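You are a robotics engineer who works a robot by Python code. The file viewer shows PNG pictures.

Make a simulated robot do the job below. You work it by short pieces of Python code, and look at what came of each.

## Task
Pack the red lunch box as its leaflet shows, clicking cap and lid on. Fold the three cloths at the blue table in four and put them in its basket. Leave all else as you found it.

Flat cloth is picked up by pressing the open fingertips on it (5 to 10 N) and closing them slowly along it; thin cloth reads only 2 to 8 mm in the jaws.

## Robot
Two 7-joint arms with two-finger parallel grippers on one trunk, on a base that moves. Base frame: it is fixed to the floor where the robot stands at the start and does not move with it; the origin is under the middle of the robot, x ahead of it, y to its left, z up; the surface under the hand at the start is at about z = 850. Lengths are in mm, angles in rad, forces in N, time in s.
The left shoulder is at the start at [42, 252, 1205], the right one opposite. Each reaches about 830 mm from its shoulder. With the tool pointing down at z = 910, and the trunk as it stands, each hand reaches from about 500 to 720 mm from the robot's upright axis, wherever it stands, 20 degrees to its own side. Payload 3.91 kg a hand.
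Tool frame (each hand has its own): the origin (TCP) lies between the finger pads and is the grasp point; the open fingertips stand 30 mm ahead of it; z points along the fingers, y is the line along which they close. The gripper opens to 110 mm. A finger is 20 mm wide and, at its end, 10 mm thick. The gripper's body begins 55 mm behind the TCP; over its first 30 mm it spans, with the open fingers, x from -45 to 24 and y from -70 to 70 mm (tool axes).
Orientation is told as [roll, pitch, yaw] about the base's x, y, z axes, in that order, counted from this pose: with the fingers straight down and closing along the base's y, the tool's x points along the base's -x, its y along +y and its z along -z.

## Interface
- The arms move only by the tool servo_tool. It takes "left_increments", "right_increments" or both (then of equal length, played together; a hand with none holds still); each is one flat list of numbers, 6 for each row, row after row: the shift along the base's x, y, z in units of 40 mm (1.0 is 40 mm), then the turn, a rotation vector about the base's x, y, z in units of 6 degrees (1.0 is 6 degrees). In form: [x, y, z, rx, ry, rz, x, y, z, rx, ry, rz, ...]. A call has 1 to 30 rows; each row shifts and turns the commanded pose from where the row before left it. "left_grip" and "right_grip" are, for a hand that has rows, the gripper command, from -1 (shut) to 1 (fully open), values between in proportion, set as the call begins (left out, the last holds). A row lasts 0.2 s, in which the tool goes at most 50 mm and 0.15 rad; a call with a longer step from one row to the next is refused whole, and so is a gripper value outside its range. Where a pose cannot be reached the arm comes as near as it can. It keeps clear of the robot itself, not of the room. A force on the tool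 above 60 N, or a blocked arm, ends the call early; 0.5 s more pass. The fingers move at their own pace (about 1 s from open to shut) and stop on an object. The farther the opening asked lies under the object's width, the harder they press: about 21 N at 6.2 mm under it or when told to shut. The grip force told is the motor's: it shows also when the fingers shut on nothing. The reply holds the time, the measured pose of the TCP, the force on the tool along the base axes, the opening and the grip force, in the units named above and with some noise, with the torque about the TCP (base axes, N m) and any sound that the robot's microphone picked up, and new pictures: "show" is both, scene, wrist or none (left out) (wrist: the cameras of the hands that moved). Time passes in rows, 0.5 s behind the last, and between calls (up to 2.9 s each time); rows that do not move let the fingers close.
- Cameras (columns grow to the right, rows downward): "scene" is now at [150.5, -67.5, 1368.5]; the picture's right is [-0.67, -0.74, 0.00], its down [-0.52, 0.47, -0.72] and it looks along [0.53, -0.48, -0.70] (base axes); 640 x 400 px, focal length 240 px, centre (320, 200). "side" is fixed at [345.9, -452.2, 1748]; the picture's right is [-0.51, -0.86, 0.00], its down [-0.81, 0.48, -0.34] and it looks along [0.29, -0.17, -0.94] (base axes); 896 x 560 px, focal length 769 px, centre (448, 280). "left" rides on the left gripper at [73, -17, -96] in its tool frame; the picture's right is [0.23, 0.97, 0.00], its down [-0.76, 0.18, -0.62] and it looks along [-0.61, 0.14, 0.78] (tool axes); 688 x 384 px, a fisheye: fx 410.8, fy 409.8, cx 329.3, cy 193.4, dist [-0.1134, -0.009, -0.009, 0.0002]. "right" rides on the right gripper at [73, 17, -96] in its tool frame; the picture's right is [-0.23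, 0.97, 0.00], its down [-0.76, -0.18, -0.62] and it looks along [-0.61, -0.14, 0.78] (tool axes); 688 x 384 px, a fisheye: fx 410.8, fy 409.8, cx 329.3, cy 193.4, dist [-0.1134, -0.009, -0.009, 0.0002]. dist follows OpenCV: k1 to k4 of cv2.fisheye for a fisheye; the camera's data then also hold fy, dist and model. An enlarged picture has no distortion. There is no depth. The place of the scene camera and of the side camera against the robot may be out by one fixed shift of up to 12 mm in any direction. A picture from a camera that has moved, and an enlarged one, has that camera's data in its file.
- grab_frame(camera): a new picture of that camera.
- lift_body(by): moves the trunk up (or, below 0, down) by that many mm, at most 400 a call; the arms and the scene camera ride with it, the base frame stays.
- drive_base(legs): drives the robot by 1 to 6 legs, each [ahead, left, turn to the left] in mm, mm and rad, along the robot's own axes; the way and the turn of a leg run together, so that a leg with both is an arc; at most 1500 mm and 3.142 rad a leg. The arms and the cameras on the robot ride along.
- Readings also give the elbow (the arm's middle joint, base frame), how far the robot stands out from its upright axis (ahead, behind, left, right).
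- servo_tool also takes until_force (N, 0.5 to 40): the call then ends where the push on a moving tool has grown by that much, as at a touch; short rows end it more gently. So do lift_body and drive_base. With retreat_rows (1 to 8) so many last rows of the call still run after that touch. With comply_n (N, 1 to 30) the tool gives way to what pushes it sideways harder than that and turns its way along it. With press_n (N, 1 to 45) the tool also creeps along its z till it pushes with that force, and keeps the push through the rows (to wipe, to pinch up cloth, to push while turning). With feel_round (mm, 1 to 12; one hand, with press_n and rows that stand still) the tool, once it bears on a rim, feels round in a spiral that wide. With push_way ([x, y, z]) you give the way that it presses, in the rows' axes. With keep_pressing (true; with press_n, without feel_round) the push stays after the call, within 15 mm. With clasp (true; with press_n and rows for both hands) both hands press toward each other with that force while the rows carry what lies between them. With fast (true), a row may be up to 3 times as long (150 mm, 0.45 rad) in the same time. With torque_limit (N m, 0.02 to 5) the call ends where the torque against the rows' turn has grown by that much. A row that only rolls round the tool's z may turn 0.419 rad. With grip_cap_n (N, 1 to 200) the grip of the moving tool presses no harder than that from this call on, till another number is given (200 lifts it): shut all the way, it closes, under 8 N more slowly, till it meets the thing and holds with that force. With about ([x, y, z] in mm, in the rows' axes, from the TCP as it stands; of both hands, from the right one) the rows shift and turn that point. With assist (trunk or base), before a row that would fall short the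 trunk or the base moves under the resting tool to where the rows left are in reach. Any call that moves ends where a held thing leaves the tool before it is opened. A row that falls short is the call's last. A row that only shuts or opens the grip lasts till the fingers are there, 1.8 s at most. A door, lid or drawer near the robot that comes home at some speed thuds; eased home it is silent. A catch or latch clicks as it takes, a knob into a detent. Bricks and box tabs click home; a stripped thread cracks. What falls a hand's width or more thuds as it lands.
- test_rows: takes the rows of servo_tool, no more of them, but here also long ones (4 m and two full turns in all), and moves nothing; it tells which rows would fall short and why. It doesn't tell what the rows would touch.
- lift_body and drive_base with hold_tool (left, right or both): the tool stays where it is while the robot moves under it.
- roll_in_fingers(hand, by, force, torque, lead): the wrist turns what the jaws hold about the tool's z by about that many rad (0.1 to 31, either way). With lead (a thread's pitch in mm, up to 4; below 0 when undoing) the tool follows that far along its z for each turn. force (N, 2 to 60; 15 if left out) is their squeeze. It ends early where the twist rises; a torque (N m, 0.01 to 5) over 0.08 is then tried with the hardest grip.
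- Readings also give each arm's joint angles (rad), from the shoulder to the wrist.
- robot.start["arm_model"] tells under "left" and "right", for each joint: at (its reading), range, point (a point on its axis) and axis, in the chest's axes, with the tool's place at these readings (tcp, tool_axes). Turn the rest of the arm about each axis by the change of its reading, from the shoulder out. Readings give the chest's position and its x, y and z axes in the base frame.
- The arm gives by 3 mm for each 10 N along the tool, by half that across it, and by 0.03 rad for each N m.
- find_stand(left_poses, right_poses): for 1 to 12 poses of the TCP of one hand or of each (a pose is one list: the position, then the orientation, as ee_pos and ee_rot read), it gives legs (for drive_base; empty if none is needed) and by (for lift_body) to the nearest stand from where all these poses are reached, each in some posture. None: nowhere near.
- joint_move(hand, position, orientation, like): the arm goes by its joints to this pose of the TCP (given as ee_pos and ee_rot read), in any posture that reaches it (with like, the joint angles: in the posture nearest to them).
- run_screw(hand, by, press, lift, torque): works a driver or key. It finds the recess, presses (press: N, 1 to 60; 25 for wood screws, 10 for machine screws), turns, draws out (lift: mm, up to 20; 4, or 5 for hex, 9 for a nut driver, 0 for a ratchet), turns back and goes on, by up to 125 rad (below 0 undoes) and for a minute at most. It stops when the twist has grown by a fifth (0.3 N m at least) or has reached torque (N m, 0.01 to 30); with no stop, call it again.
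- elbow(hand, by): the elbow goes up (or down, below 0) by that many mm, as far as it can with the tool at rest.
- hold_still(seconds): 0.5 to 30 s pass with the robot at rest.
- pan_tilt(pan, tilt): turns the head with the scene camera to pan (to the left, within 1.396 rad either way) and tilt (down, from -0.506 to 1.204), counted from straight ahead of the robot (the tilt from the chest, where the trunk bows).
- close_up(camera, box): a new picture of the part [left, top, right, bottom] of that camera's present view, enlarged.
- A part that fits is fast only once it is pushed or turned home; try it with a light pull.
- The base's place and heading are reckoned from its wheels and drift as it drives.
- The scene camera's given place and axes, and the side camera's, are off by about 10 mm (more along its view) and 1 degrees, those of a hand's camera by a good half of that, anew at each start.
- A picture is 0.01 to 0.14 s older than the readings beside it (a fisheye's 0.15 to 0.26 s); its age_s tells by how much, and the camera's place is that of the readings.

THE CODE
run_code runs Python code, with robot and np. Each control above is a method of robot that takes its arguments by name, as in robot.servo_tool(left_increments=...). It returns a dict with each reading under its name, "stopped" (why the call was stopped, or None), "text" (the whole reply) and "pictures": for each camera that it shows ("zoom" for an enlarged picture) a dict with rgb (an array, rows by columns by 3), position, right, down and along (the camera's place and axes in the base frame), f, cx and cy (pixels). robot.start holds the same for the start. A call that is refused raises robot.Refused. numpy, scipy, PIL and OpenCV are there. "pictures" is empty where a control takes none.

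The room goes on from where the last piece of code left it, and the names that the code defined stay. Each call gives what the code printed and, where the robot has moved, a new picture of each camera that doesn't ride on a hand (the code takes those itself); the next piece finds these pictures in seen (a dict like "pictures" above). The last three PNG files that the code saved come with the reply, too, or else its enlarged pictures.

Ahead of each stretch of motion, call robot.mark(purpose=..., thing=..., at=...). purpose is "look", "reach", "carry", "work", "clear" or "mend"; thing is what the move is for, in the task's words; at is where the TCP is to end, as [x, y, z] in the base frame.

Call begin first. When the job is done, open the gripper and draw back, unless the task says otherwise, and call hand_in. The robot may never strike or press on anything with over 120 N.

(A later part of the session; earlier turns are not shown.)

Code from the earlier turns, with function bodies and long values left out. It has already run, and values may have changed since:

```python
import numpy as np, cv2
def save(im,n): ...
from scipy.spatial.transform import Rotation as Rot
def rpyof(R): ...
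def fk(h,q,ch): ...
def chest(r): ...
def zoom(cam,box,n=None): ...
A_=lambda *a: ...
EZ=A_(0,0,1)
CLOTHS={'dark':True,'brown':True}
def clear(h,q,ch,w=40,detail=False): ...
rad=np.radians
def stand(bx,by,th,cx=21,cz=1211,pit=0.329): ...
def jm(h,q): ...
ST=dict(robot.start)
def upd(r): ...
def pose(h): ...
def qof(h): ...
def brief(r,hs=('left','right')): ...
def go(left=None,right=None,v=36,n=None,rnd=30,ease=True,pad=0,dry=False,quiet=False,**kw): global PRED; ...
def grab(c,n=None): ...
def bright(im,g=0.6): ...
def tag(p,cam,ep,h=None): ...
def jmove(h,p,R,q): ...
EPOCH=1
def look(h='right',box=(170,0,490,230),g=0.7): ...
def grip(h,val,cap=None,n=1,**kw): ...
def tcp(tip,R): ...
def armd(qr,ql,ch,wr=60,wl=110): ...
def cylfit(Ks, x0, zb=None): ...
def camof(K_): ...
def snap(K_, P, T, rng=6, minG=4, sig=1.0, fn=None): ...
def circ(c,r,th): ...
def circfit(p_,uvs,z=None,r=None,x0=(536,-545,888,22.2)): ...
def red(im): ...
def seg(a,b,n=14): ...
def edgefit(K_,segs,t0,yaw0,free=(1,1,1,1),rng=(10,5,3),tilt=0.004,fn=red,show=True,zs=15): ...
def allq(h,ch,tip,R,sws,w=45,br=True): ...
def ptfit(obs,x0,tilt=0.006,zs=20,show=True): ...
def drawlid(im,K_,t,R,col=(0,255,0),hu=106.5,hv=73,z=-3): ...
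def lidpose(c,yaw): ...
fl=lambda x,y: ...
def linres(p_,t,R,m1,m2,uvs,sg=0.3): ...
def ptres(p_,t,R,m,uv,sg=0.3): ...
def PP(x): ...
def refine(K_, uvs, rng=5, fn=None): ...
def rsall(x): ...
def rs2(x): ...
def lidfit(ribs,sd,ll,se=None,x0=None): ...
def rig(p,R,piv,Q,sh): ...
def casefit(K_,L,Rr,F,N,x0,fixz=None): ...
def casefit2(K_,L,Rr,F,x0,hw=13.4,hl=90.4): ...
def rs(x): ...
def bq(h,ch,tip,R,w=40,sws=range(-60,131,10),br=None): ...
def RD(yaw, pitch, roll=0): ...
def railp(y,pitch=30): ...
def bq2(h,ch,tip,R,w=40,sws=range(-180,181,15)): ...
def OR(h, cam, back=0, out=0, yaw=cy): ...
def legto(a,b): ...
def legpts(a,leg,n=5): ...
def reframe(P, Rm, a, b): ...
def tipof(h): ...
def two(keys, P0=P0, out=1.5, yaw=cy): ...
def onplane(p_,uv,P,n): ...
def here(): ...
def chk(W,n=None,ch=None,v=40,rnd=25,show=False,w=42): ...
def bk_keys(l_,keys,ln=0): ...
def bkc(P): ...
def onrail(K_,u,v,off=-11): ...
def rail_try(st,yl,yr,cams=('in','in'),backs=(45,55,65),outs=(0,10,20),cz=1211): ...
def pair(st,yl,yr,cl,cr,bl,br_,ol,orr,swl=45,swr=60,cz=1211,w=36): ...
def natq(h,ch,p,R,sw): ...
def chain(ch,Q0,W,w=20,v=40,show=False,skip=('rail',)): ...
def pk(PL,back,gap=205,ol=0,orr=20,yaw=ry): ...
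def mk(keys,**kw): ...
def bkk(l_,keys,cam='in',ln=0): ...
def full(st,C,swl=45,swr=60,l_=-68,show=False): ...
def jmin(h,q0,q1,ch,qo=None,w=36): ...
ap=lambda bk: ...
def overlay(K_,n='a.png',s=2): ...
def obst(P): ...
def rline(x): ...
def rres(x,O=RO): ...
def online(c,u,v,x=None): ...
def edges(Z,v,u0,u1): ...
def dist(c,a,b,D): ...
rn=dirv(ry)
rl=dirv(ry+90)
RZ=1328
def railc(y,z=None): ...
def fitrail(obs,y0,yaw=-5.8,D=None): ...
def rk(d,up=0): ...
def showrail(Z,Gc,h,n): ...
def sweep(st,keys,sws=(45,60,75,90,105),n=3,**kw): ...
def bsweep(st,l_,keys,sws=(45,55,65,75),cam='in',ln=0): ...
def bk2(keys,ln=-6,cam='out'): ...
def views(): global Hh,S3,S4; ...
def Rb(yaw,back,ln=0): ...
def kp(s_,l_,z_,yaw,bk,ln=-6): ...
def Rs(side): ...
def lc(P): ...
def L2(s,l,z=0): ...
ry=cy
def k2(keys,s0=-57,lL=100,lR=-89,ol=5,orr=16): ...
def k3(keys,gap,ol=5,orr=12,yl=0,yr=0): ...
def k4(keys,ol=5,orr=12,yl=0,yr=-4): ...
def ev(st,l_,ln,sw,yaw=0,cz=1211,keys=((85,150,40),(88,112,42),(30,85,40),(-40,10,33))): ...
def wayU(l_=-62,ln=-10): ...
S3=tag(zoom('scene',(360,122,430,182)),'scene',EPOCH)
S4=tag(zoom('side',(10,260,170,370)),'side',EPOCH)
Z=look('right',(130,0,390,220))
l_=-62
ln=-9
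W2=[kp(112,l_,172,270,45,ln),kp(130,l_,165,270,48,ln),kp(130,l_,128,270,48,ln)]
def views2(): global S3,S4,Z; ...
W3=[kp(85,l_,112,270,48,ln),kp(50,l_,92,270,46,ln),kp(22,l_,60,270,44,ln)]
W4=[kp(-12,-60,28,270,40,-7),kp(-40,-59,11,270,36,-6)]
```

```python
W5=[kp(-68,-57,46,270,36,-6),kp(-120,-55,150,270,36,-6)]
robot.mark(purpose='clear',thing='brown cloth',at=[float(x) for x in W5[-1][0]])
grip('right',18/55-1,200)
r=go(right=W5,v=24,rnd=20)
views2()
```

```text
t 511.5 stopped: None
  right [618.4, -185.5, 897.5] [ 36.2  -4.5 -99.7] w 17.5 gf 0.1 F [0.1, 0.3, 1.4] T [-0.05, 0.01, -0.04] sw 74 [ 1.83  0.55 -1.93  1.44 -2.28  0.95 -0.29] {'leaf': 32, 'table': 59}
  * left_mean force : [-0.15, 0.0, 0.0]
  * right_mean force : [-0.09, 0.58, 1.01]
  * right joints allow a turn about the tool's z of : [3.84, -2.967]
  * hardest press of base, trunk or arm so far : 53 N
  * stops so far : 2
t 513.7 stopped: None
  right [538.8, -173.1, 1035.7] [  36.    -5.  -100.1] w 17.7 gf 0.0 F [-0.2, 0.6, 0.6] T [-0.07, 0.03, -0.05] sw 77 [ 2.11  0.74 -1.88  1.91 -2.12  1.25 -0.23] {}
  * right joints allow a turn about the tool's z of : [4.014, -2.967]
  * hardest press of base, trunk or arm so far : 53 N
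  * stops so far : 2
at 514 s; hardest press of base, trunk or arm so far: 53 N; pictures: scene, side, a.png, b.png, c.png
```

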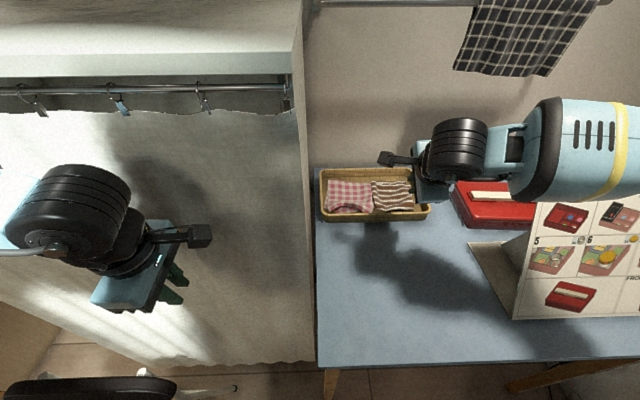

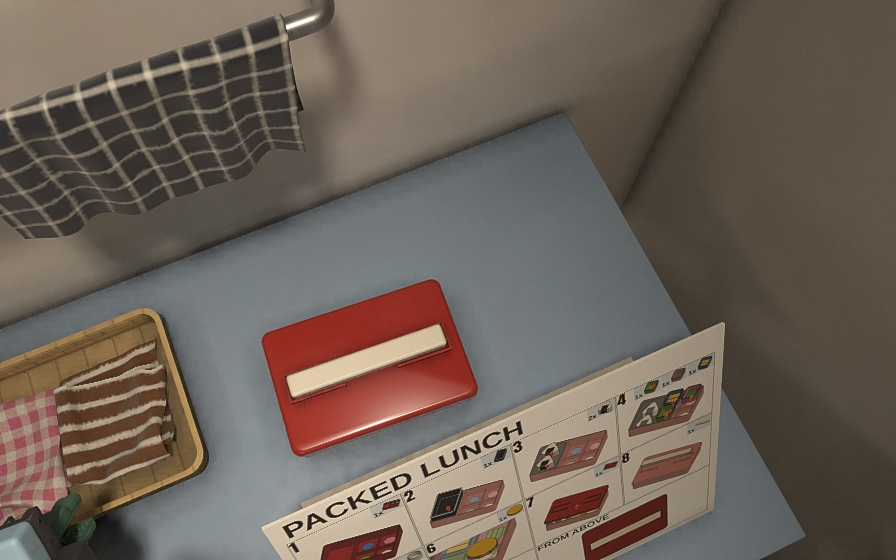

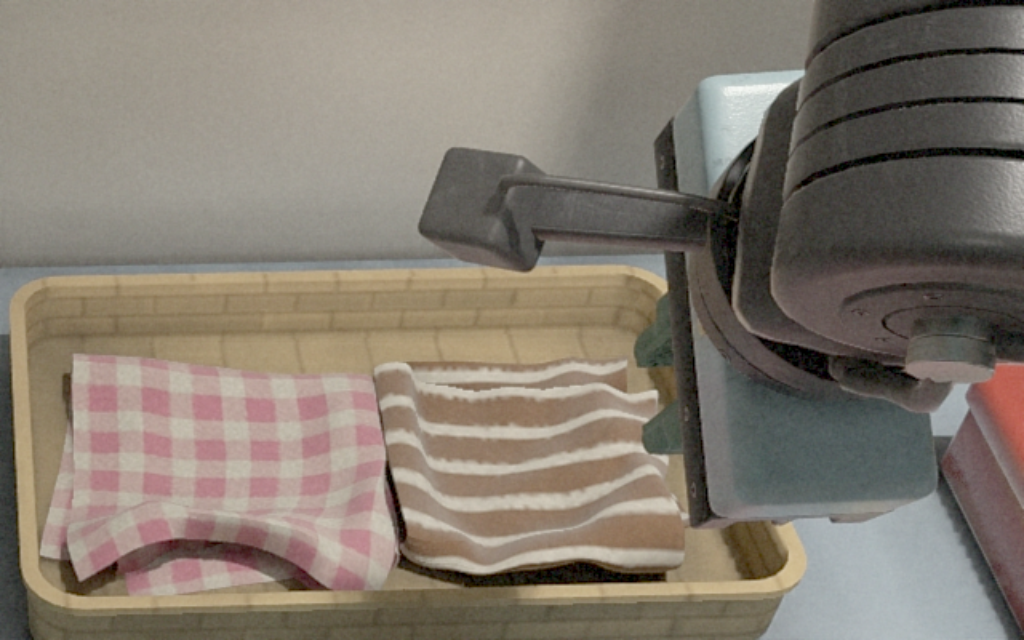

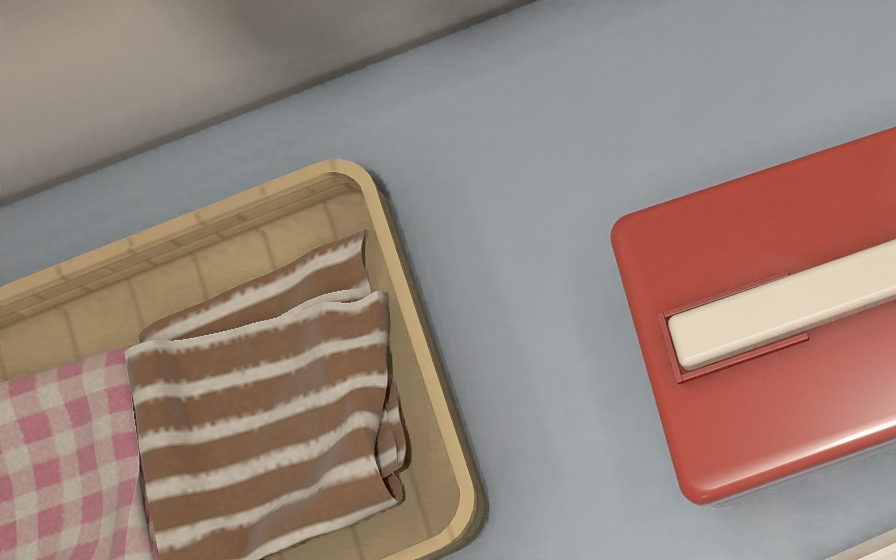

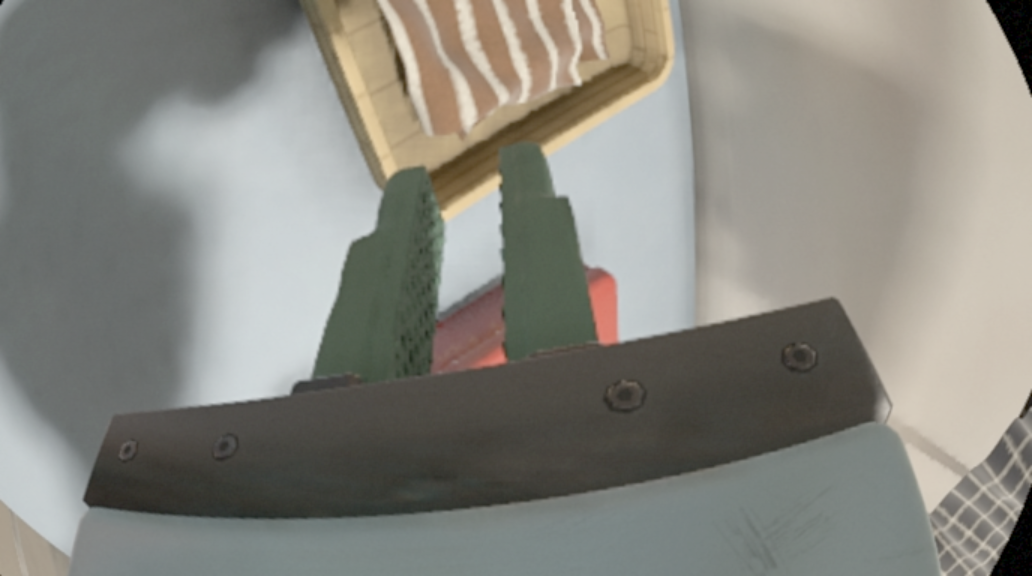

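```python
print('ry',ry,'rn',rn,'rl',rl,'RZ',RZ, railc(-312), railc(-515))
S4=tag(zoom('side',(0,0,350,250)),'side',EPOCH); save(bright(S4['rgb'],0.65),'b.png')
K=tag(zoom('scene',(430,0,630,100)),'scene',EPOCH); save(cv2.resize(bright(K['rgb'],0.6),None,fx=1.6,fy=1.6),'a.png')
RL=OR('left','in',52,0,ry); RR=OR('right','in',52,20,ry)
GL=railc(-313); GR=railc(-515)
for D in [(13,-100,-20),(10,-90,-22),(10,-100,-25),(5,-80,-25),(10,-100,-15)]:
    ch=stand(*D); s=str(D)
    for h,G,R_,sws in(('left',GL,RL,(35,45,55,65)),('right',GR,RR,(45,60,75,90))):
        s+='\n   '+h
        for sw in sws:
            o=[]
            for d in(-45,4):
                q=natq(h,ch,tcp(G+d*ap(52),R_),R_,sw)
                if q is None: o.append('none'); continue
                dd=clear(h,q,ch,38,True); dd.pop('rail',None); dd.pop('dark',None); k=min(dd,key=dd.get) if dd else ' '
                o.append('%d%s/%.2f/%.2f'%(dd.get(k,80),k[:1],q[3],jm(h,q)))
            s+=' | sw%d '%sw+' '.join(o)
    print(s)
```

```text
ry -6.5 rn [ 0.99488071 -0.1010563   0.        ] rl [0.1010563  0.99488071 0.        ] RZ 1328 [ 709.91875046 -312.         1328.        ] [ 690.37207367 -515.         1328.        ]
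(13, -100, -20)
   left | sw35 27s/0.70/0.23 13s/0.51/0.17 | sw45 27s/0.70/0.26 13s/0.51/0.20 | sw55 27s/0.70/0.28 14s/0.51/0.21 | sw65 26s/0.70/0.30 14s/0.51/0.23
   right | sw45 73s/0.60/0.16 none | sw60 76s/0.60/0.42 none | sw75 77s/0.60/0.52 none | sw90 77s/0.60/0.57 none
(10, -90, -22)
   left | sw35 28s/0.69/0.24 14s/0.49/0.18 | sw45 28s/0.69/0.27 15s/0.49/0.21 | sw55 28s/0.69/0.29 15s/0.49/0.23 | sw65 28s/0.69/0.31 15s/0.49/0.24
   right | sw45 none none | sw60 none none | sw75 none none | sw90 none none
(10, -100, -25)
   left | sw35 45s/0.88/0.25 37s/0.76/0.25 | sw45 47s/0.88/0.31 38s/0.76/0.37 | sw55 47s/0.88/0.37 39s/0.76/0.40 | sw65 47s/0.88/0.44 40s/0.76/0.42
   right | sw45 none none | sw60 none none | sw75 none none | sw90 none none
(5, -80, -25)
   left | sw35 32s/0.71/0.28 20s/0.53/0.23 | sw45 33s/0.71/0.31 22s/0.53/0.26 | sw55 34s/0.71/0.34 22s/0.53/0.28 | sw65 33s/0.71/0.35 22s/0.53/0.29
   right | sw45 none none | sw60 none none | sw75 none none | sw90 none none
(10, -100, -15)
   left | sw35 -7s/0.30/0.01 none | sw45 -7s/0.30/0.03 none | sw55 -7s/0.30/0.04 none | sw65 -7s/0.30/0.04 none
   right | sw45 80 /0.81/0.07 77s/0.54/0.12 | sw60 80 /0.81/0.34 79s/0.54/0.39 | sw75 80 /0.81/0.45 80 /0.54/0.51 | sw90 80 /0.81/0.56 80 /0.54/0.51
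at 514 s; hardest press of base, trunk or arm so far: 53 N; pictures: b.png, a.png
```

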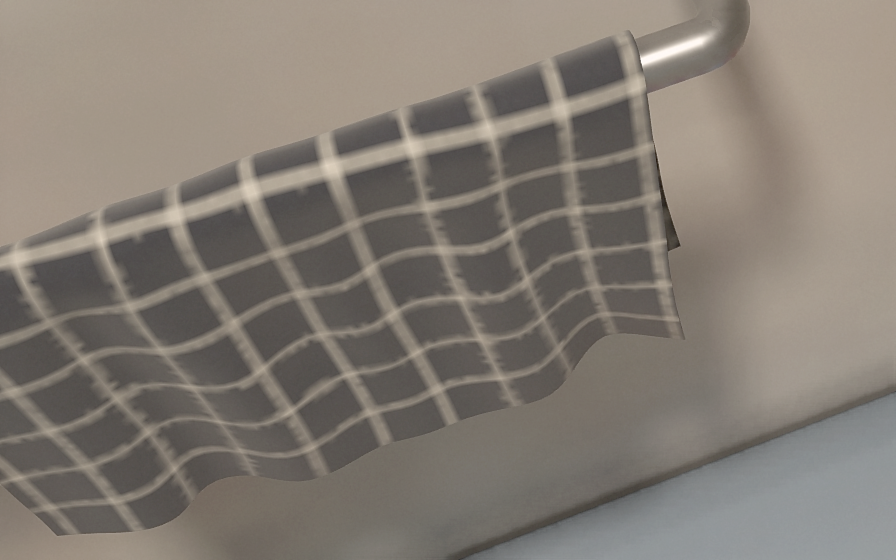

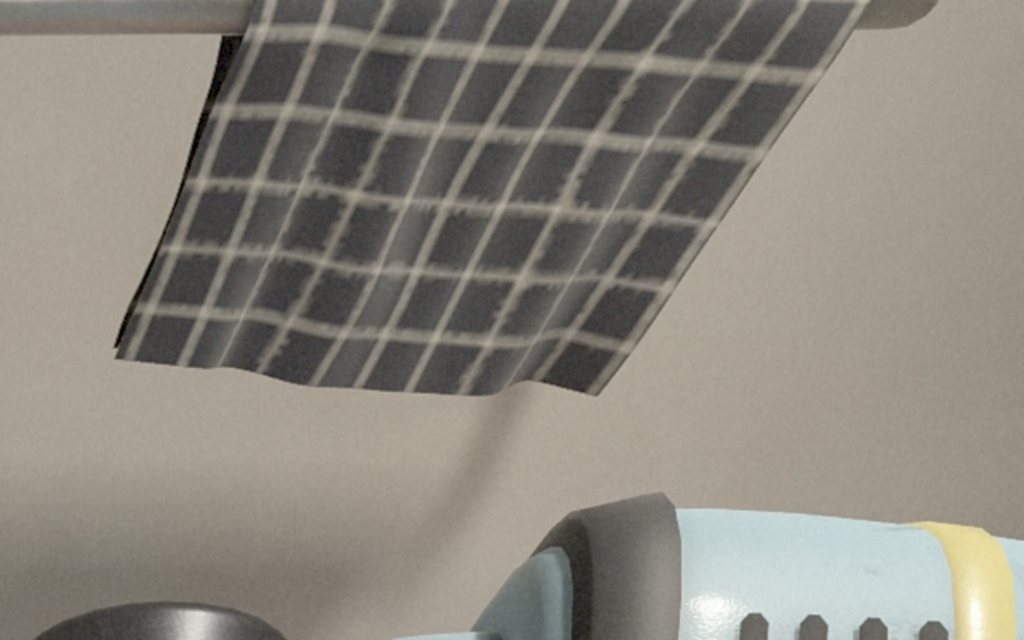

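```python
def P6(p,R): return [float(x) for x in p]+[float(x) for x in rpyof(R)]
r=robot.find_stand(left_poses=[P6(tcp(GL+4*ap(52),RL),RL)],right_poses=[P6(tcp(GR+4*ap(52),RR),RR)]); print(r['text'])
r=robot.find_stand(right_poses=[P6(A_(300,-200,2000),OR('right','in',170,0,ry))]); print(r['text'])
print({k:v for k,v in ST.items() if 'chest' in k or 'trunk' in k or 'lift' in k})
print([k for k in robot.start if k not in('pictures',)]); 
import re
print([l for l in robot.start['text'].split('\n') if 'trunk' in l or 'lift' in l][:5] if 'text' in robot.start else '')
print([l for l in ST['text'].split(';') if 'trunk' in l or 'lift' in l][:5] if 'text' in ST else '')
```

```text
legs: None
by: None
legs: None
by: None
{'trunk travel left (down, up)': [-460.0, 55.0], 'chest position': [23.6, 103.3, 1209.4], 'chest axes': [[0.9383, -0.1112, -0.3275], [0.1177, 0.9931, 0.0], [0.3252, -0.0386, 0.9449]], 'hardest press of base, trunk or arm so far': '53 N'}
['stopped', 'text', 'clock', 'left_ee_pos', 'left_ee_rot', 'left_wrist_force', 'left_wrist_torque', 'left_width', 'left_gripper_force', 'left_joint angles', 'left_elbow', 'right_ee_pos', 'right_ee_rot', 'right_wrist_force', 'right_wrist_torque', 'right_width', 'right_gripper_force', 'right_joint angles', 'right_elbow', 'trunk travel left (down, up)', 'robot x, y, heading', 'stands out', 'chest position', 'chest axes', 'head pan, tilt', 'arm_model']
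['trunk travel left (down, up): [-461.0, 54.0]']
['clock: 0.0\nleft_ee_pos: [422.7, -84.0, 1068.8]\nleft_ee_rot: [-0.003, 0.0, -0.002]\nleft_wrist_force: [0.0, 0.0, 0.0]\nleft_wrist_torque: [0.0, 0.0, 0.0]\nleft_width: 109.9\nleft_gripper_force: 0.1\nleft_joint angles: [1.749, -0.054, -1.234, 1.496, -1.756, 1.895, -1.651]\nleft_elbow: [371.0, 205.9, 1164.9]\nright_ee_pos: [305.1, -387.5, 1107.4]\nright_ee_rot: [0.0, 0.0, -0.004]\nright_wrist_force: [0.0, 0.0, 0.0]\nright_wrist_torque: [0.0, 0.0, 0.0]\nright_width: 109.9\nright_gripper_force: 0.0\nright_joint angles: [-0.019, 1.623, 0.667, 2.325, -1.314, 1.766, -2.335]\nright_elbow: [75.8, -583.1, 1230.2]\ntrunk travel left (down, up): [-461.0, 54.0]\nrobot x, y, heading: [2.0, -1.6, 0.001]\nstands out: [470.0, 280.0, 310.0, 650.0]\nchest position: [23.0, 0.2, 1211.1]\nchest axes: [[0.9463, 0.0, -0.3232], [0.0, 1.0, 0.0], [0.3232, 0.0, 0.9463]]\nhead pan, tilt: [-0.731, 0.773]']
at 514 s; hardest press of base, trunk or arm so far: 53 N; pictures: scene, side
```

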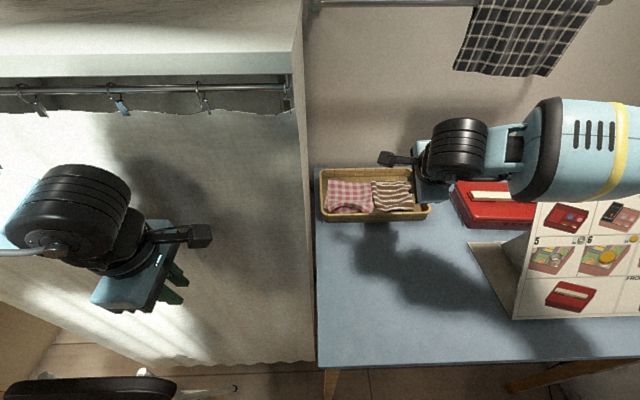

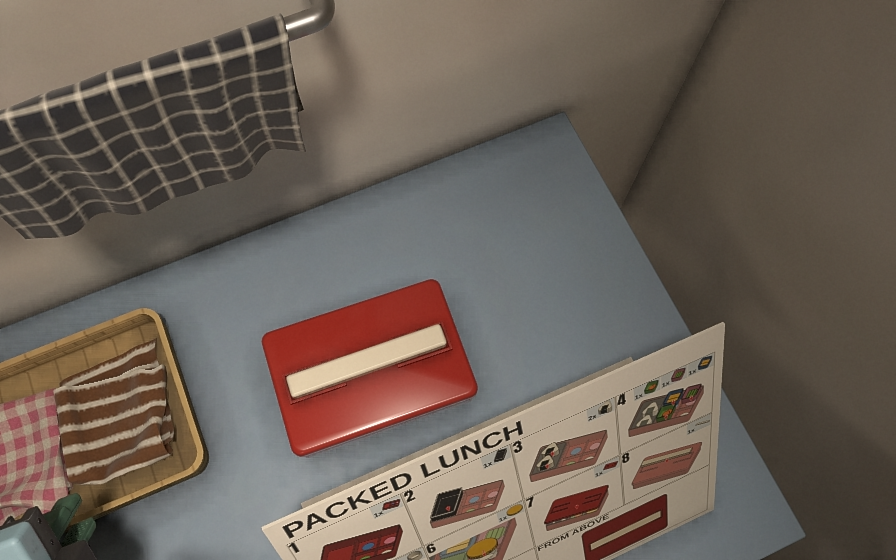

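```python
def evD(D,ol,orr,bk=52,swl=(45,60,75),swr=(60,75,90),ds=(-45,4)):
    ch=stand(*D); s='%s ol%d or%d bk%d'%(D,ol,orr,bk); qq={}
    for h,G,R_,sws in(('left',GL,OR('left','in',bk,ol,ry),swl),('right',GR,OR('right','in',bk,orr,ry),swr)):
        s+='\n   '+h
        for sw in sws:
            o=[]
            for d in ds:
                q=natq(h,ch,tcp(G+d*ap(bk),R_),R_,sw)
                if q is None: o.append('none'); continue
                qq[h]=q; dd=clear(h,q,ch,38,True); dd.pop('rail',None); dd.pop('dark',None); k=min(dd,key=dd.get) if dd else ' '
                o.append('%d%s/%.2f/%.2f'%(dd.get(k,80),k[:1],q[3],jm(h,q)))
            s+=' | sw%d '%sw+' '.join(o)
    print(s, 'arms %d'%armd(qq['right'],qq['left'],ch,38,38) if len(qq)==2 else '')
for D in [(5,-90,-15),(5,-90,-18),(0,-80,-18),(-5,-90,-18)]:
    for ol,orr,bk in((22,3,52),(25,0,52),(22,3,58)):
        evD(D,ol,orr,bk)
```

```text
(5, -90, -15) ol22 or3 bk52
   left | sw45 39s/0.82/0.35 25s/0.63/0.28 | sw60 21c/0.82/0.39 22c/0.63/0.31 | sw75 3c/0.82/0.40 20c/0.63/0.33
   right | sw60 80 /0.92/0.33 79s/0.71/0.43 | sw75 80 /0.92/0.44 80 /0.71/0.55 | sw90 80 /0.92/0.56 80 /0.71/0.64 arms 55
(5, -90, -15) ol25 or0 bk52
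   left | sw45 42c/0.86/0.34 25c/0.67/0.31 | sw60 15c/0.86/0.42 11c/0.67/0.35 | sw75 -6c/0.86/0.44 7c/0.67/0.37
   right | sw60 80 /0.93/0.33 78s/0.73/0.44 | sw75 80 /0.93/0.44 80s/0.73/0.54 | sw90 80 /0.93/0.56 80s/0.73/0.64 arms 57
(5, -90, -15) ol22 or3 bk58
   left | sw45 45c/1.00/0.32 23c/0.82/0.34 | sw60 11c/1.00/0.43 2c/0.82/0.39 | sw75 -18c/1.00/0.47 -6c/0.82/0.41
   right | sw60 80 /1.11/0.29 80 /0.90/0.41 | sw75 80 /1.11/0.42 80 /0.90/0.53 | sw90 80 /1.11/0.58 80 /0.90/0.65 arms 55
(5, -90, -18) ol22 or3 bk52
   left | sw45 45c/0.93/0.31 26c/0.77/0.38 | sw60 16c/0.93/0.41 7c/0.77/0.42 | sw75 -7c/0.93/0.49 1c/0.77/0.44
   right | sw60 80 /0.81/0.38 63s/0.53/0.47 | sw75 80 /0.81/0.48 64s/0.53/0.50 | sw90 80 /0.81/0.58 64s/0.53/0.50 arms 55
(5, -90, -18) ol25 or0 bk52
   left | sw45 43c/0.96/0.30 21c/0.81/0.38 | sw60 12c/0.96/0.41 -1c/0.81/0.45 | sw75 -15c/0.96/0.52 -10c/0.81/0.48
   right | sw60 80 /0.83/0.38 63s/0.56/0.48 | sw75 80 /0.83/0.48 64s/0.56/0.53 | sw90 80 /0.83/0.58 63s/0.56/0.53 arms 57
(5, -90, -18) ol22 or3 bk58
   left | sw45 45c/1.09/0.29 22c/0.93/0.39 | sw60 10c/1.09/0.41 -6c/0.93/0.48 | sw75 -23c/1.09/0.54 -19c/0.93/0.50
   right | sw60 80 /1.02/0.34 77s/0.79/0.45 | sw75 80 /1.02/0.47 79s/0.79/0.57 | sw90 80 /1.02/0.60 79s/0.79/0.67 arms 55
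(0, -80, -18) ol22 or3 bk52
   left | sw45 43c/0.84/0.34 28c/0.66/0.33 | sw60 17c/0.84/0.43 15c/0.66/0.36 | sw75 -2c/0.84/0.45 12c/0.66/0.38
   right | sw60 79s/0.73/0.41 54s/0.36/0.33 | sw75 80 /0.73/0.49 55s/0.36/0.33 | sw90 80s/0.73/0.59 55s/0.36/0.33 arms 55
(0, -80, -18) ol25 or0 bk52
   left | sw45 40c/0.88/0.33 21c/0.71/0.36 | sw60 12c/0.88/0.43 4c/0.71/0.40 | sw75 -11c/0.88/0.48 -1c/0.71/0.42
   right | sw60 79s/0.75/0.40 56s/0.42/0.39 | sw75 80s/0.75/0.49 57s/0.42/0.39 | sw90 79s/0.75/0.59 56s/0.42/0.39 arms 57
(0, -80, -18) ol22 or3 bk58
   left | sw45 42c/1.02/0.32 20c/0.84/0.38 | sw60 9c/1.02/0.43 -3c/0.84/0.43 | sw75 -22c/1.02/0.51 -12c/0.84/0.45
   right | sw60 80 /0.96/0.36 74s/0.71/0.45 | sw75 80 /0.96/0.48 76s/0.71/0.58 | sw90 80 /0.96/0.61 76s/0.71/0.67 arms 55
(-5, -90, -18) ol22 or3 bk52
   left | sw45 47c/0.87/0.33 31c/0.69/0.35 | sw60 20c/0.87/0.43 17c/0.69/0.39 | sw75 0c/0.87/0.48 13c/0.69/0.41
   right | sw60 76s/0.71/0.41 47s/0.28/0.25 | sw75 77s/0.71/0.50 48s/0.28/0.25 | sw90 77s/0.71/0.59 48s/0.28/0.25 arms 55
(-5, -90, -18) ol25 or0 bk52
   left | sw45 44c/0.90/0.32 24c/0.73/0.38 | sw60 15c/0.90/0.42 7c/0.73/0.43 | sw75 -9c/0.90/0.51 1c/0.73/0.45
   right | sw60 75s/0.73/0.41 50s/0.37/0.33 | sw75 76s/0.73/0.50 51s/0.37/0.33 | sw90 76s/0.73/0.59 51s/0.37/0.33 arms 57
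(-5, -90, -18) ol22 or3 bk58
   left | sw45 46c/1.04/0.31 24c/0.86/0.39 | sw60 12c/1.04/0.42 0c/0.86/0.46 | sw75 -20c/1.04/0.54 -10c/0.86/0.48
   right | sw60 80 /0.95/0.37 71s/0.68/0.46 | sw75 80 /0.95/0.49 72s/0.68/0.59 | sw90 80 /0.95/0.61 72s/0.68/0.65 arms 55
at 514 s; hardest press of base, trunk or arm so far: 53 N; pictures: none, as the robot has not moved
```

```python
for D in [(3,-92,-18),(3,-92,-20)]:
    for ol,orr,bk in((12,8,52),(16,5,52),(16,5,55),(20,2,54)):
        evD(D,ol,orr,bk,swl=(25,35,45,55),swr=(75,))
```

```text
(3, -92, -18) ol12 or8 bk52
   left | sw25 32s/0.77/0.16 19s/0.58/0.10 | sw35 34s/0.77/0.28 21s/0.58/0.23 | sw45 35s/0.77/0.32 22s/0.58/0.26 | sw55 35s/0.77/0.35 23s/0.58/0.28
   right | sw75 80 /0.75/0.49 60s/0.42/0.38 arms 40
(3, -92, -18) ol16 or5 bk52
   left | sw25 38s/0.84/0.15 26s/0.67/0.09 | sw35 41s/0.84/0.27 29s/0.67/0.25 | sw45 42s/0.84/0.33 30s/0.67/0.31 | sw55 36c/0.84/0.39 31s/0.67/0.34
   right | sw75 80 /0.78/0.48 62s/0.48/0.44 arms 43
(3, -92, -18) ol16 or5 bk55
   left | sw25 42s/0.94/0.16 31s/0.77/0.10 | sw35 45s/0.94/0.25 33s/0.77/0.26 | sw45 46s/0.94/0.32 35s/0.77/0.35 | sw55 31c/0.94/0.39 24c/0.77/0.38
   right | sw75 80 /0.90/0.48 71s/0.64/0.58 arms 43
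(3, -92, -18) ol20 or2 bk54
   left | sw25 46s/0.96/0.14 35s/0.80/0.08 | sw35 49s/0.96/0.25 38s/0.80/0.24 | sw45 47c/0.96/0.31 29c/0.80/0.38 | sw55 27c/0.96/0.38 15c/0.80/0.41
   right | sw75 80 /0.88/0.48 68s/0.63/0.58 arms 47
(3, -92, -20) ol12 or8 bk52
   left | sw25 39s/0.85/0.15 29s/0.69/0.09 | sw35 42s/0.85/0.27 31s/0.69/0.25 | sw45 43s/0.85/0.32 32s/0.69/0.33 | sw55 42c/0.85/0.39 33s/0.69/0.36
   right | sw75 73s/0.65/0.51 none arms 49
(3, -92, -20) ol16 or5 bk52
   left | sw25 45s/0.91/0.13 35s/0.77/0.08 | sw35 48s/0.91/0.25 38s/0.77/0.24 | sw45 50s/0.91/0.31 38c/0.77/0.38 | sw55 34c/0.91/0.37 26c/0.77/0.41
   right | sw75 73s/0.69/0.51 none arms 49
(3, -92, -20) ol16 or5 bk55
   left | sw25 48s/1.00/0.14 39s/0.85/0.08 | sw35 51s/1.00/0.23 41s/0.85/0.24 | sw45 50c/1.00/0.30 34c/0.85/0.39 | sw55 29c/1.00/0.37 19c/0.85/0.44
   right | sw75 80 /0.82/0.50 59s/0.51/0.47 arms 43
(3, -92, -20) ol20 or2 bk54
   left | sw25 52s/1.02/0.12 43s/0.88/0.07 | sw35 55s/1.02/0.22 46c/0.88/0.22 | sw45 48c/1.02/0.29 28c/0.88/0.38 | sw55 26c/1.02/0.36 11c/0.88/0.45
   right | sw75 78s/0.81/0.50 56s/0.49/0.45 arms 47
at 514 s; hardest press of base, trunk or arm so far: 53 N; pictures: none, as the robot has not moved
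```

```python
D=(3,-92,-18.5); Bs=(-106,-55.5,-18.5); BKK=55; OL,ORR=16,5
RL=OR('left','in',BKK,OL,ry); RR=OR('right','in',BKK,ORR,ry)
a=here(); ch=chest(ST)
pR,RRa=reframe(tcp(GR-100*ap(BKK),RR),RR,D,a); print('right goal here',pR.round())
p0,R0r=pose('right')
Wa={'right':[(A_(535,-170,1250),(Rot.from_matrix(R0r)*Rot.from_rotvec(0.5*(Rot.from_matrix(R0r).inv()*Rot.from_matrix(RRa)).as_rotvec())).as_matrix()),(pR,RRa)]}
Q=chk(Wa,w=38)
print([ (i,clear('right',q,ch,38,True)) for i,q in enumerate(Q['right']) if i%3==0])
qR=Q['right'][-1]
for sw in(60,75): 
    q=natq('right',ch,pR,RRa,sw); print(sw,q.round(2),jmin('right',qof('right'),q,ch,qof('left'),38))
leg=legto(a,Bs); print(leg)
for st in legpts(a,leg,5):
    c_=stand(*st); print(np.round(st),clear('right',qR,c_,38,True),clear('left',qof('left'),c_,20,True))
chB=stand(*Bs)
for d in(-50,-70,-100):
  for sw in(35,45):
    pL,RLb=reframe(tcp(GL+d*ap(BKK),RL),RL,D,Bs); q=natq('left',chB,pL,RLb,sw)
    print(d,sw,q.round(2),jmin('left',qof('left'),q,chB,qR,38),'at D',clear('left',q,stand(*D),38,True),'arms',int(armd(qR,q,chB,38,38)))
```

```text
right goal here [ 653. -180. 1402.]
right n 12 err 0 min {} jm 0.53 end [ 2.44  0.52 -1.51  1.08 -1.58  1.15 -1.2 ] sw 93
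  arms 273
[(0, {}), (3, {}), (6, {}), (9, {})]
60 [ 2.74  0.45 -2.16  1.08 -1.04  0.85 -1.29] ({'rail': 37}, 'dev 36', 'arms 274')
75 [ 2.61  0.5  -1.88  1.08 -1.3   0.98 -1.22] ({'rail': 36}, 'dev 37', 'arms 274')
[-67.64035946677619, -182.38934143044654, -0.20488591161895095]
[-19.  73.  -9.] {} {'cab': 48}
[-39.  40. -11.] {} {'cab': 54}
[-60.   7. -14.] {} {'cab': 63}
[-82. -25. -16.] {} {'cab': 74}
[-106.  -55.  -18.] {} {}
-50 35 [ 2.73 -0.03 -2.25  0.97 -1.21  0.84 -0.54] ({'cab': -11, 'self': 47}, 'dev 89', 'arms 50') at D {'cab': 73, 'rail': 65, 'self': 47} arms 50
-50 45 [ 2.66  0.01 -2.1   0.97 -1.38  0.93 -0.51] ({'cab': -10, 'self': 49}, 'dev 85', 'arms 50') at D {'cab': 52, 'rail': 65, 'self': 49} arms 50
-70 35 [ 2.77 -0.02 -2.23  1.02 -1.22  0.87 -0.51] ({'cab': -6, 'self': 51}, 'dev 88', 'arms 43') at D {'self': 51} arms 43
-70 45 [ 2.7   0.03 -2.08  1.02 -1.39  0.95 -0.48] ({'cab': -6, 'self': 52}, 'dev 85', 'arms 43') at D {'cab': 61, 'self': 52} arms 43
-100 35 [ 2.82 -0.   -2.2   1.07 -1.23  0.91 -0.48] ({'cab': 0, 'self': 55}, 'dev 87', 'arms 40') at D {'self': 55} arms 40
-100 45 [ 2.75  0.04 -2.04  1.07 -1.39  1.   -0.45] ({'cab': 1, 'self': 57}, 'dev 86', 'arms 40') at D {'cab': 74, 'self': 57} arms 40
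at 514 s; hardest press of base, trunk or arm so far: 53 N; pictures: none, as the robot has not moved
```

```python
def slerp(A,B,t): a_=Rot.from_matrix(A); return (a_*Rot.from_rotvec(t*(a_.inv()*Rot.from_matrix(B)).as_rotvec())).as_matrix()
for back in(115,150,180,210):
    Bs=(D[0]-back*np.cos(rad(D[2])),D[1]-back*np.sin(rad(D[2])),D[2]); chB=stand(*Bs)
    for d,sw in((-60,40),(-100,40)):
        pL,RLb=reframe(tcp(GL+d*ap(BKK),RL),RL,D,Bs); q=natq('left',chB,pL,RLb,sw)
        print(back,d,sw,jmin('left',qof('left'),q,chB,qR,38))
Bs=(-106,-55.5,-18.5); chB=stand(*Bs)
p0,R0l=fk('left',qof('left'),chB)[:2]; print(p0.round())
pL,RLb=reframe(tcp(GL-70*ap(BKK),RL),RL,D,Bs); print(pL.round())
for via in [A_(380,-110,1100),A_(420,-160,1150),A_(350,-100,1200)]:
    print(via); chain(chB,{'left':qof('left')},{'left':[(via,slerp(R0l,RLb,0.45)),(pL,RLb)]},w=38)
```

```text
115 -60 40 ({'cab': -8, 'self': 50}, 'dev 87', 'arms 46')
115 -100 40 ({'cab': 0, 'self': 56}, 'dev 87', 'arms 40')
150 -60 40 ({'cab': 19, 'self': 50}, 'dev 87', 'arms 46')
150 -100 40 ({'cab': 29, 'self': 56}, 'dev 87', 'arms 40')
180 -60 40 ({'cab': 43, 'self': 50}, 'dev 87', 'arms 46')
180 -100 40 ({'cab': 55, 'self': 56}, 'dev 87', 'arms 40')
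210 -60 40 ({'cab': 69, 'self': 50}, 'dev 87', 'arms 46')
210 -100 40 ({'self': 56}, 'dev 87', 'arms 40')
[ 292.   56. 1018.]
[ 521. -260. 1385.]
[ 380. -110. 1100.]
   left err 0 {'cab': 41, 'self': 52} jm 0.12 [ 2.56  0.08 -1.78  1.02 -1.67  1.12 -0.48] sw 64
[ 420. -160. 1150.]
   left err 0 {'cab': 30, 'self': 52} jm 0.13 [ 2.57  0.08 -1.8   1.02 -1.66  1.11 -0.47] sw 63
[ 350. -100. 1200.]
   left err 0 {'cab': 68, 'self': 52} jm 0.11 [ 2.57  0.08 -1.8   1.02 -1.65  1.11 -0.47] sw 62
at 514 s; hardest press of base, trunk or arm so far: 53 N; pictures: none, as the robot has not moved
```

```python
back=168; Bs=(D[0]-back*np.cos(rad(D[2])),D[1]-back*np.sin(rad(D[2])),D[2])
leg=legto(here(),Bs)
for st in legpts(here(),leg,4):
    c_=stand(*st); print(np.round(st),clear('right',qR,c_,38,True),clear('left',qof('left'),c_,20,True))
robot.mark(purpose='reach',thing='dark cloth',at=[float(x) for x in tcp(GR,RR)])
r=go(**Wa,v=42,right_grip=38/55-1)
r=upd(robot.drive_base(legs=[leg])); brief(r); print(here())
K=tag(grab('scene'),'scene',EPOCH); overlay(K,'a.png')
chB=chest(ST); pL,RLb=reframe(tcp(GL-100*ap(BKK),RL),RL,D,here()); qL=natq('left',chB,pL,RLb,40)
print(qL.round(2),jmin('left',qof('left'),qL,chB,qof('right'),38))
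```

```text
[-36.  68. -10.] {} {'cab': 62}
[-75.  30. -13.] {} {}
[-115.   -5.  -16.] {} {}
[-156.  -39.  -18.] {} {}
t 516.5 stopped: None
  right [653.0, -179.4, 1402.6] [ 55.2   2.8 -80.9] w 37.5 gf 0.0 F [-0.2, 1.3, 0.2] T [-0.11, 0.02, -0.16] sw 94 [ 2.43  0.52 -1.5   1.09 -1.6   1.15 -1.19] {}
  * right joints allow a turn about the tool's z of : [4.189, -1.745]
  * hardest press of base, trunk or arm so far : 53 N
  * stops so far : 2
t 519.2 stopped: None
  left [244.6, 69.3, 1015.1] [-4.9  0.  71.8] w 18.4 gf 0.0 F [0.0, 0.1, -0.1] T [-0.02, -0.01, -0.01] sw 72 [ 2.42  0.97 -2.15  2.41 -1.57  1.25 -0.19] {}
  right [426.0, -454.3, 1402.4] [ 55.3   2.8 -92.7] w 37.5 gf 0.0 F [0.0, 1.0, 0.5] T [-0.09, 0.07, -0.13] sw 93 [ 2.43  0.52 -1.5   1.09 -1.6   1.14 -1.18] {}
  * hardest press of base, trunk or arm so far : 53 N
  * stops so far : 2
(-157.1, -42.0, np.float64(-18.334649444186343))
[ 2.8   0.03 -2.12  1.1  -1.32  0.96 -0.44] ({'cab': 43, 'self': 57}, 'dev 86', 'arms 41')
at 519 s; hardest press of base, trunk or arm so far: 53 N; pictures: scene, side, a.png
```

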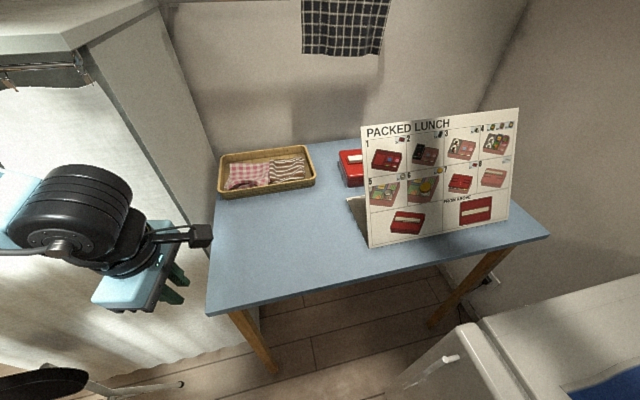

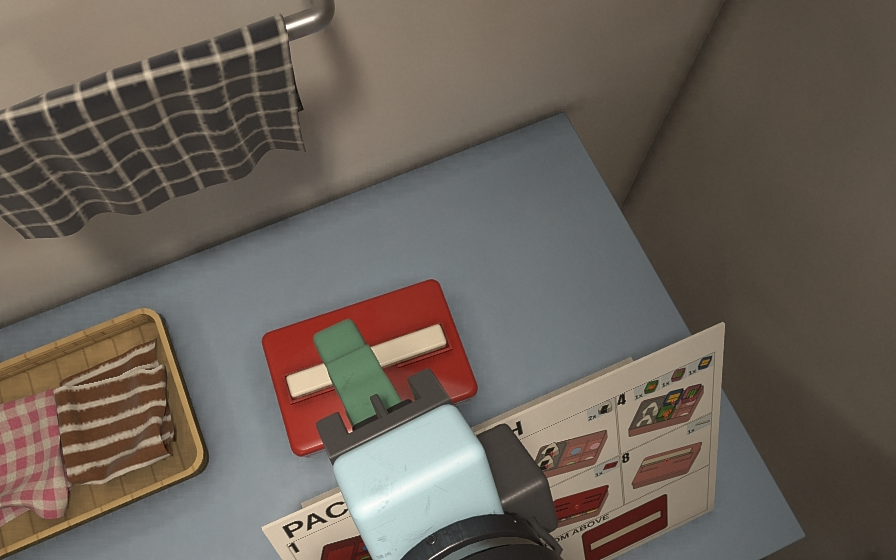

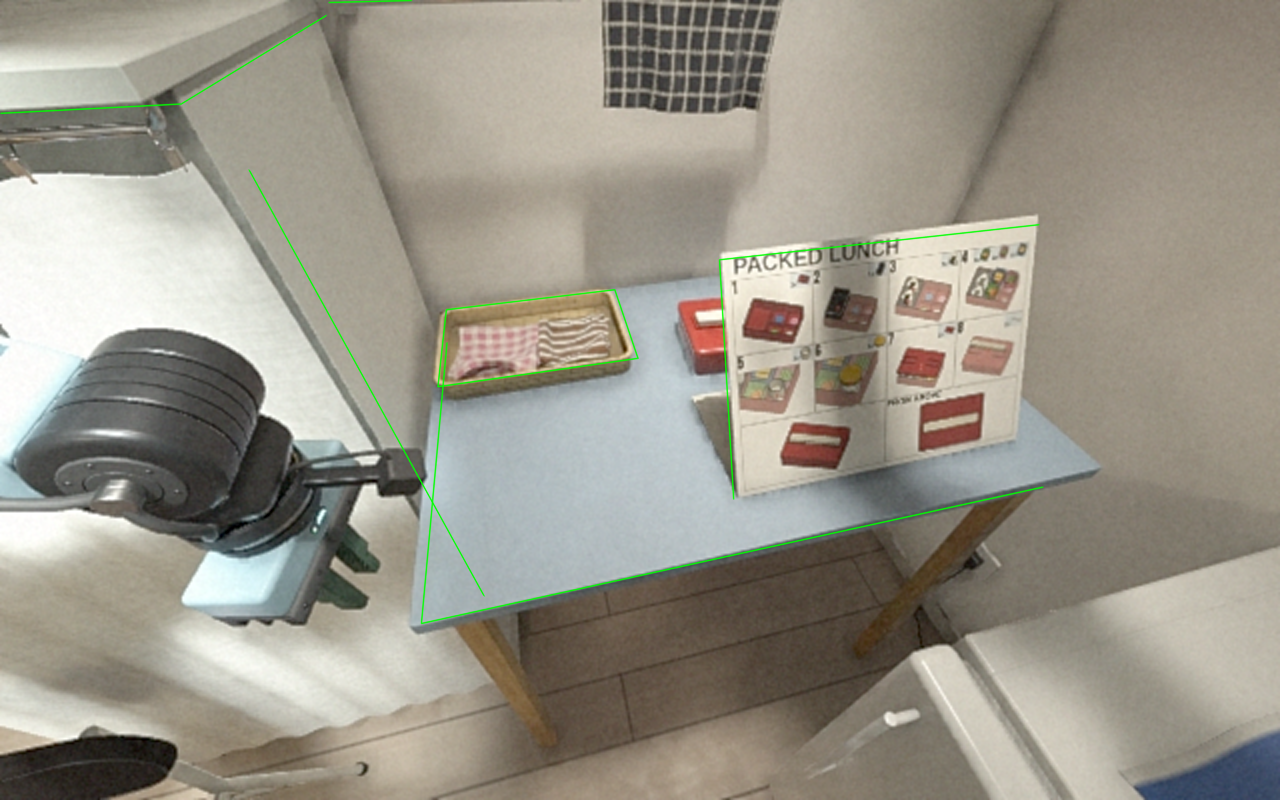

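```python
robot.mark(purpose='reach',thing='dark cloth',at=[float(x) for x in tcp(GL,RL)])
r=jmove('left',pL,RLb,qL)
leg=legto(here(),D); print(leg)
for st in legpts(here(),leg,5):
    c_=stand(*st); print(np.round(st),clear('right',qof('right'),c_,38,True),clear('left',qof('left'),c_,38,True))
```

```text
t 522.4 stopped: None
  left [445.7, -242.6, 1402.2] [-55.8   9.1  70.4] w 18.4 gf 0.0 F [-0.3, -0.3, 0.0] T [0.02, -0.02, 0.03] sw 43 [ 2.78  0.04 -2.07  1.09 -1.36  0.99 -0.44] {'self': 58}
  * hardest press of base, trunk or arm so far : 53 N
  * stops so far : 2
  asked q [ 2.8   0.03 -2.12  1.1  -1.32  0.96 -0.44]
[167.75990149933057, 3.26879014219087, -0.0028859116189509583]
[-125.  -52.  -18.] {} {'self': 58}
[-93. -62. -18.] {} {'self': 58}
[-61. -72. -18.] {} {'self': 58}
[-29. -82. -18.] {} {'self': 58}
[  3. -92. -18.] {} {'self': 58}
at 522 s; hardest press of base, trunk or arm so far: 53 N; pictures: scene, side
```

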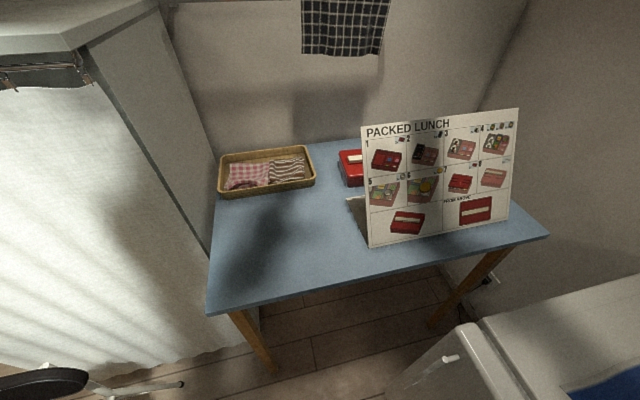

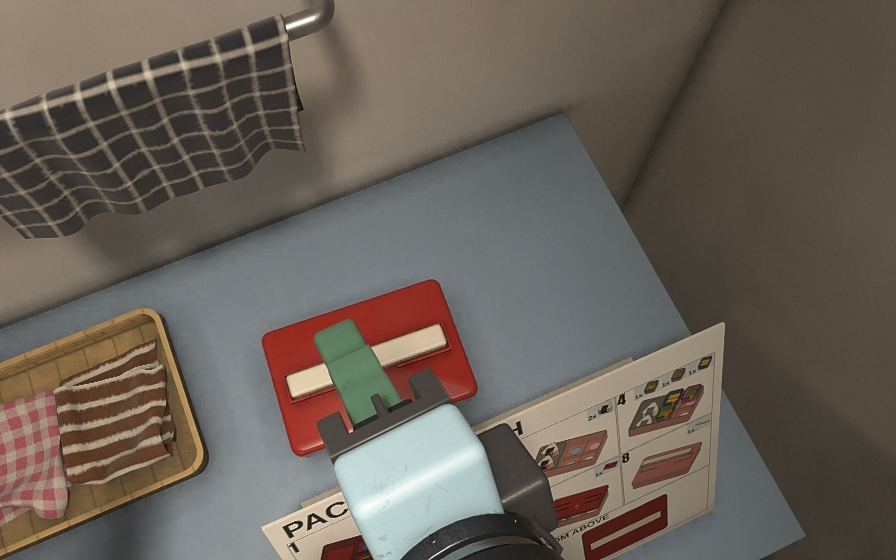

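```python
r=upd(robot.drive_base(legs=[leg])); brief(r); print(here())
HL=tag(grab('left'),'left',EPOCH); HR=tag(grab('right'),'right',EPOCH)
showrail(HL,GL,'left','a.png'); showrail(HR,GR,'right','b.png')
```

```text
t 524.4 stopped: None
  left [605.7, -293.3, 1402.5] [-56.1   9.1  70.2] w 18.4 gf 0.1 F [-0.4, -0.4, 0.1] T [0.03, -0.02, 0.06] sw 43 [ 2.78  0.04 -2.07  1.1  -1.36  0.98 -0.44] {'cab': 79, 'self': 58}
  right [584.8, -505.7, 1403.1] [ 55.3   2.8 -92.9] w 37.5 gf 0.0 F [-0.1, 1.2, 0.5] T [-0.1, 0.05, -0.15] sw 94 [ 2.43  0.52 -1.5   1.09 -1.6   1.14 -1.18] {}
  * hardest press of base, trunk or arm so far : 53 N
  * stops so far : 2
(6.5, -91.1, np.float64(-19.19408613688258))
at 524 s; hardest press of base, trunk or arm so far: 53 N; pictures: scene, side, a.png, b.png
```

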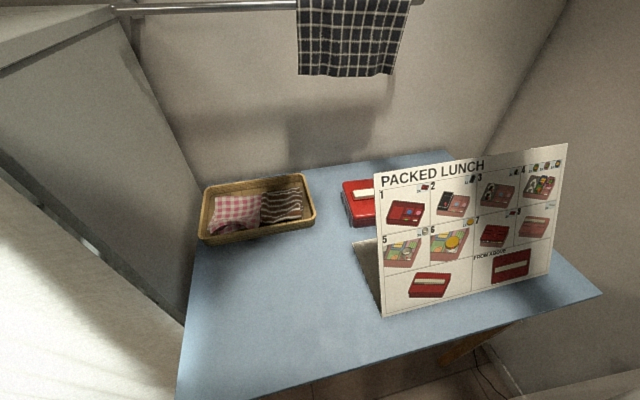

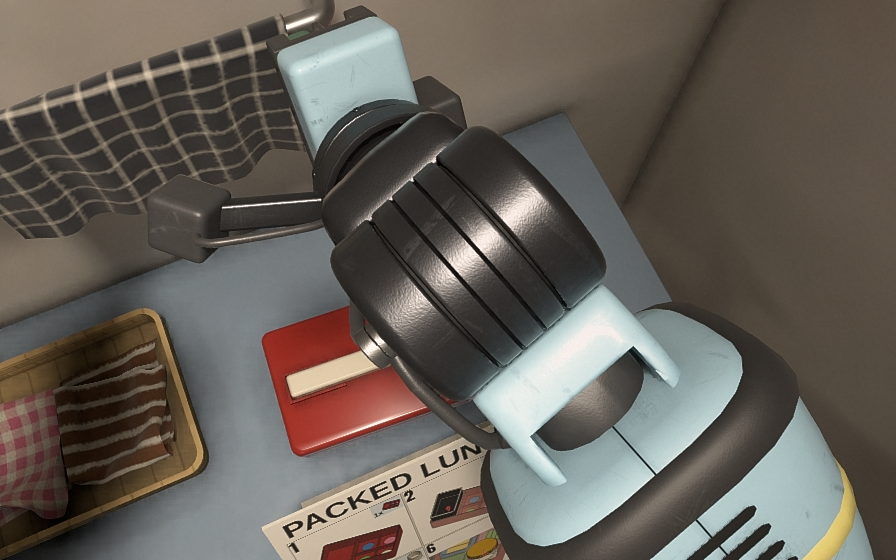

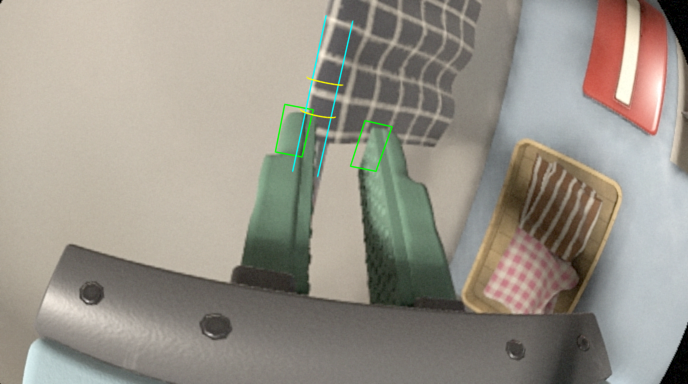

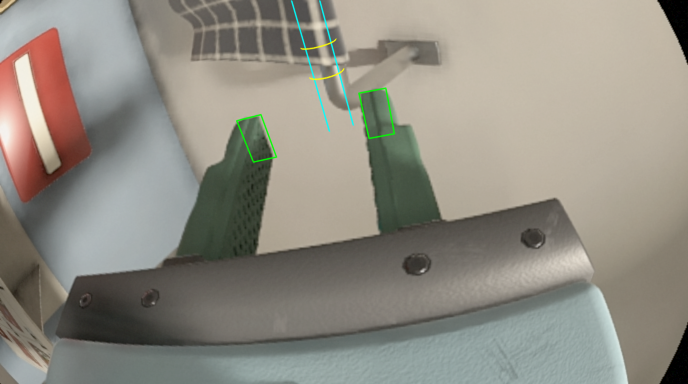

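```python
ZL0=look('left',(240,20,420,200)); ZR0=look('right',(240,0,400,140))
GL=railc(-304); GR=railc(-502)
def rk(d,up=0): return {'left':[(tcp(GL+d*ap(BKK)+up*EZ,RL),RL)],'right':[(tcp(GR+d*ap(BKK)+up*EZ,RR),RR)]}
CLOTHS['dark']=False
Q=chk(rk(-35),w=38)
showrail(ZL0,GL,'left','a.png'); showrail(ZR0,GR,'right','b.png')
```

```text
left n 4 err 0 min {'cab': 43, 'self': 52, 'rail': 51} jm 0.21 end [ 2.66  0.04 -2.11  1.   -1.4   0.91 -0.5 ] sw 46
right n 4 err 0 min {'rail': 53} jm 0.56 end [ 2.34  0.39 -1.51  0.89 -1.6   1.06 -1.27] sw 92
  arms 39
at 524 s; hardest press of base, trunk or arm so far: 53 N; pictures: a.png, b.png
```

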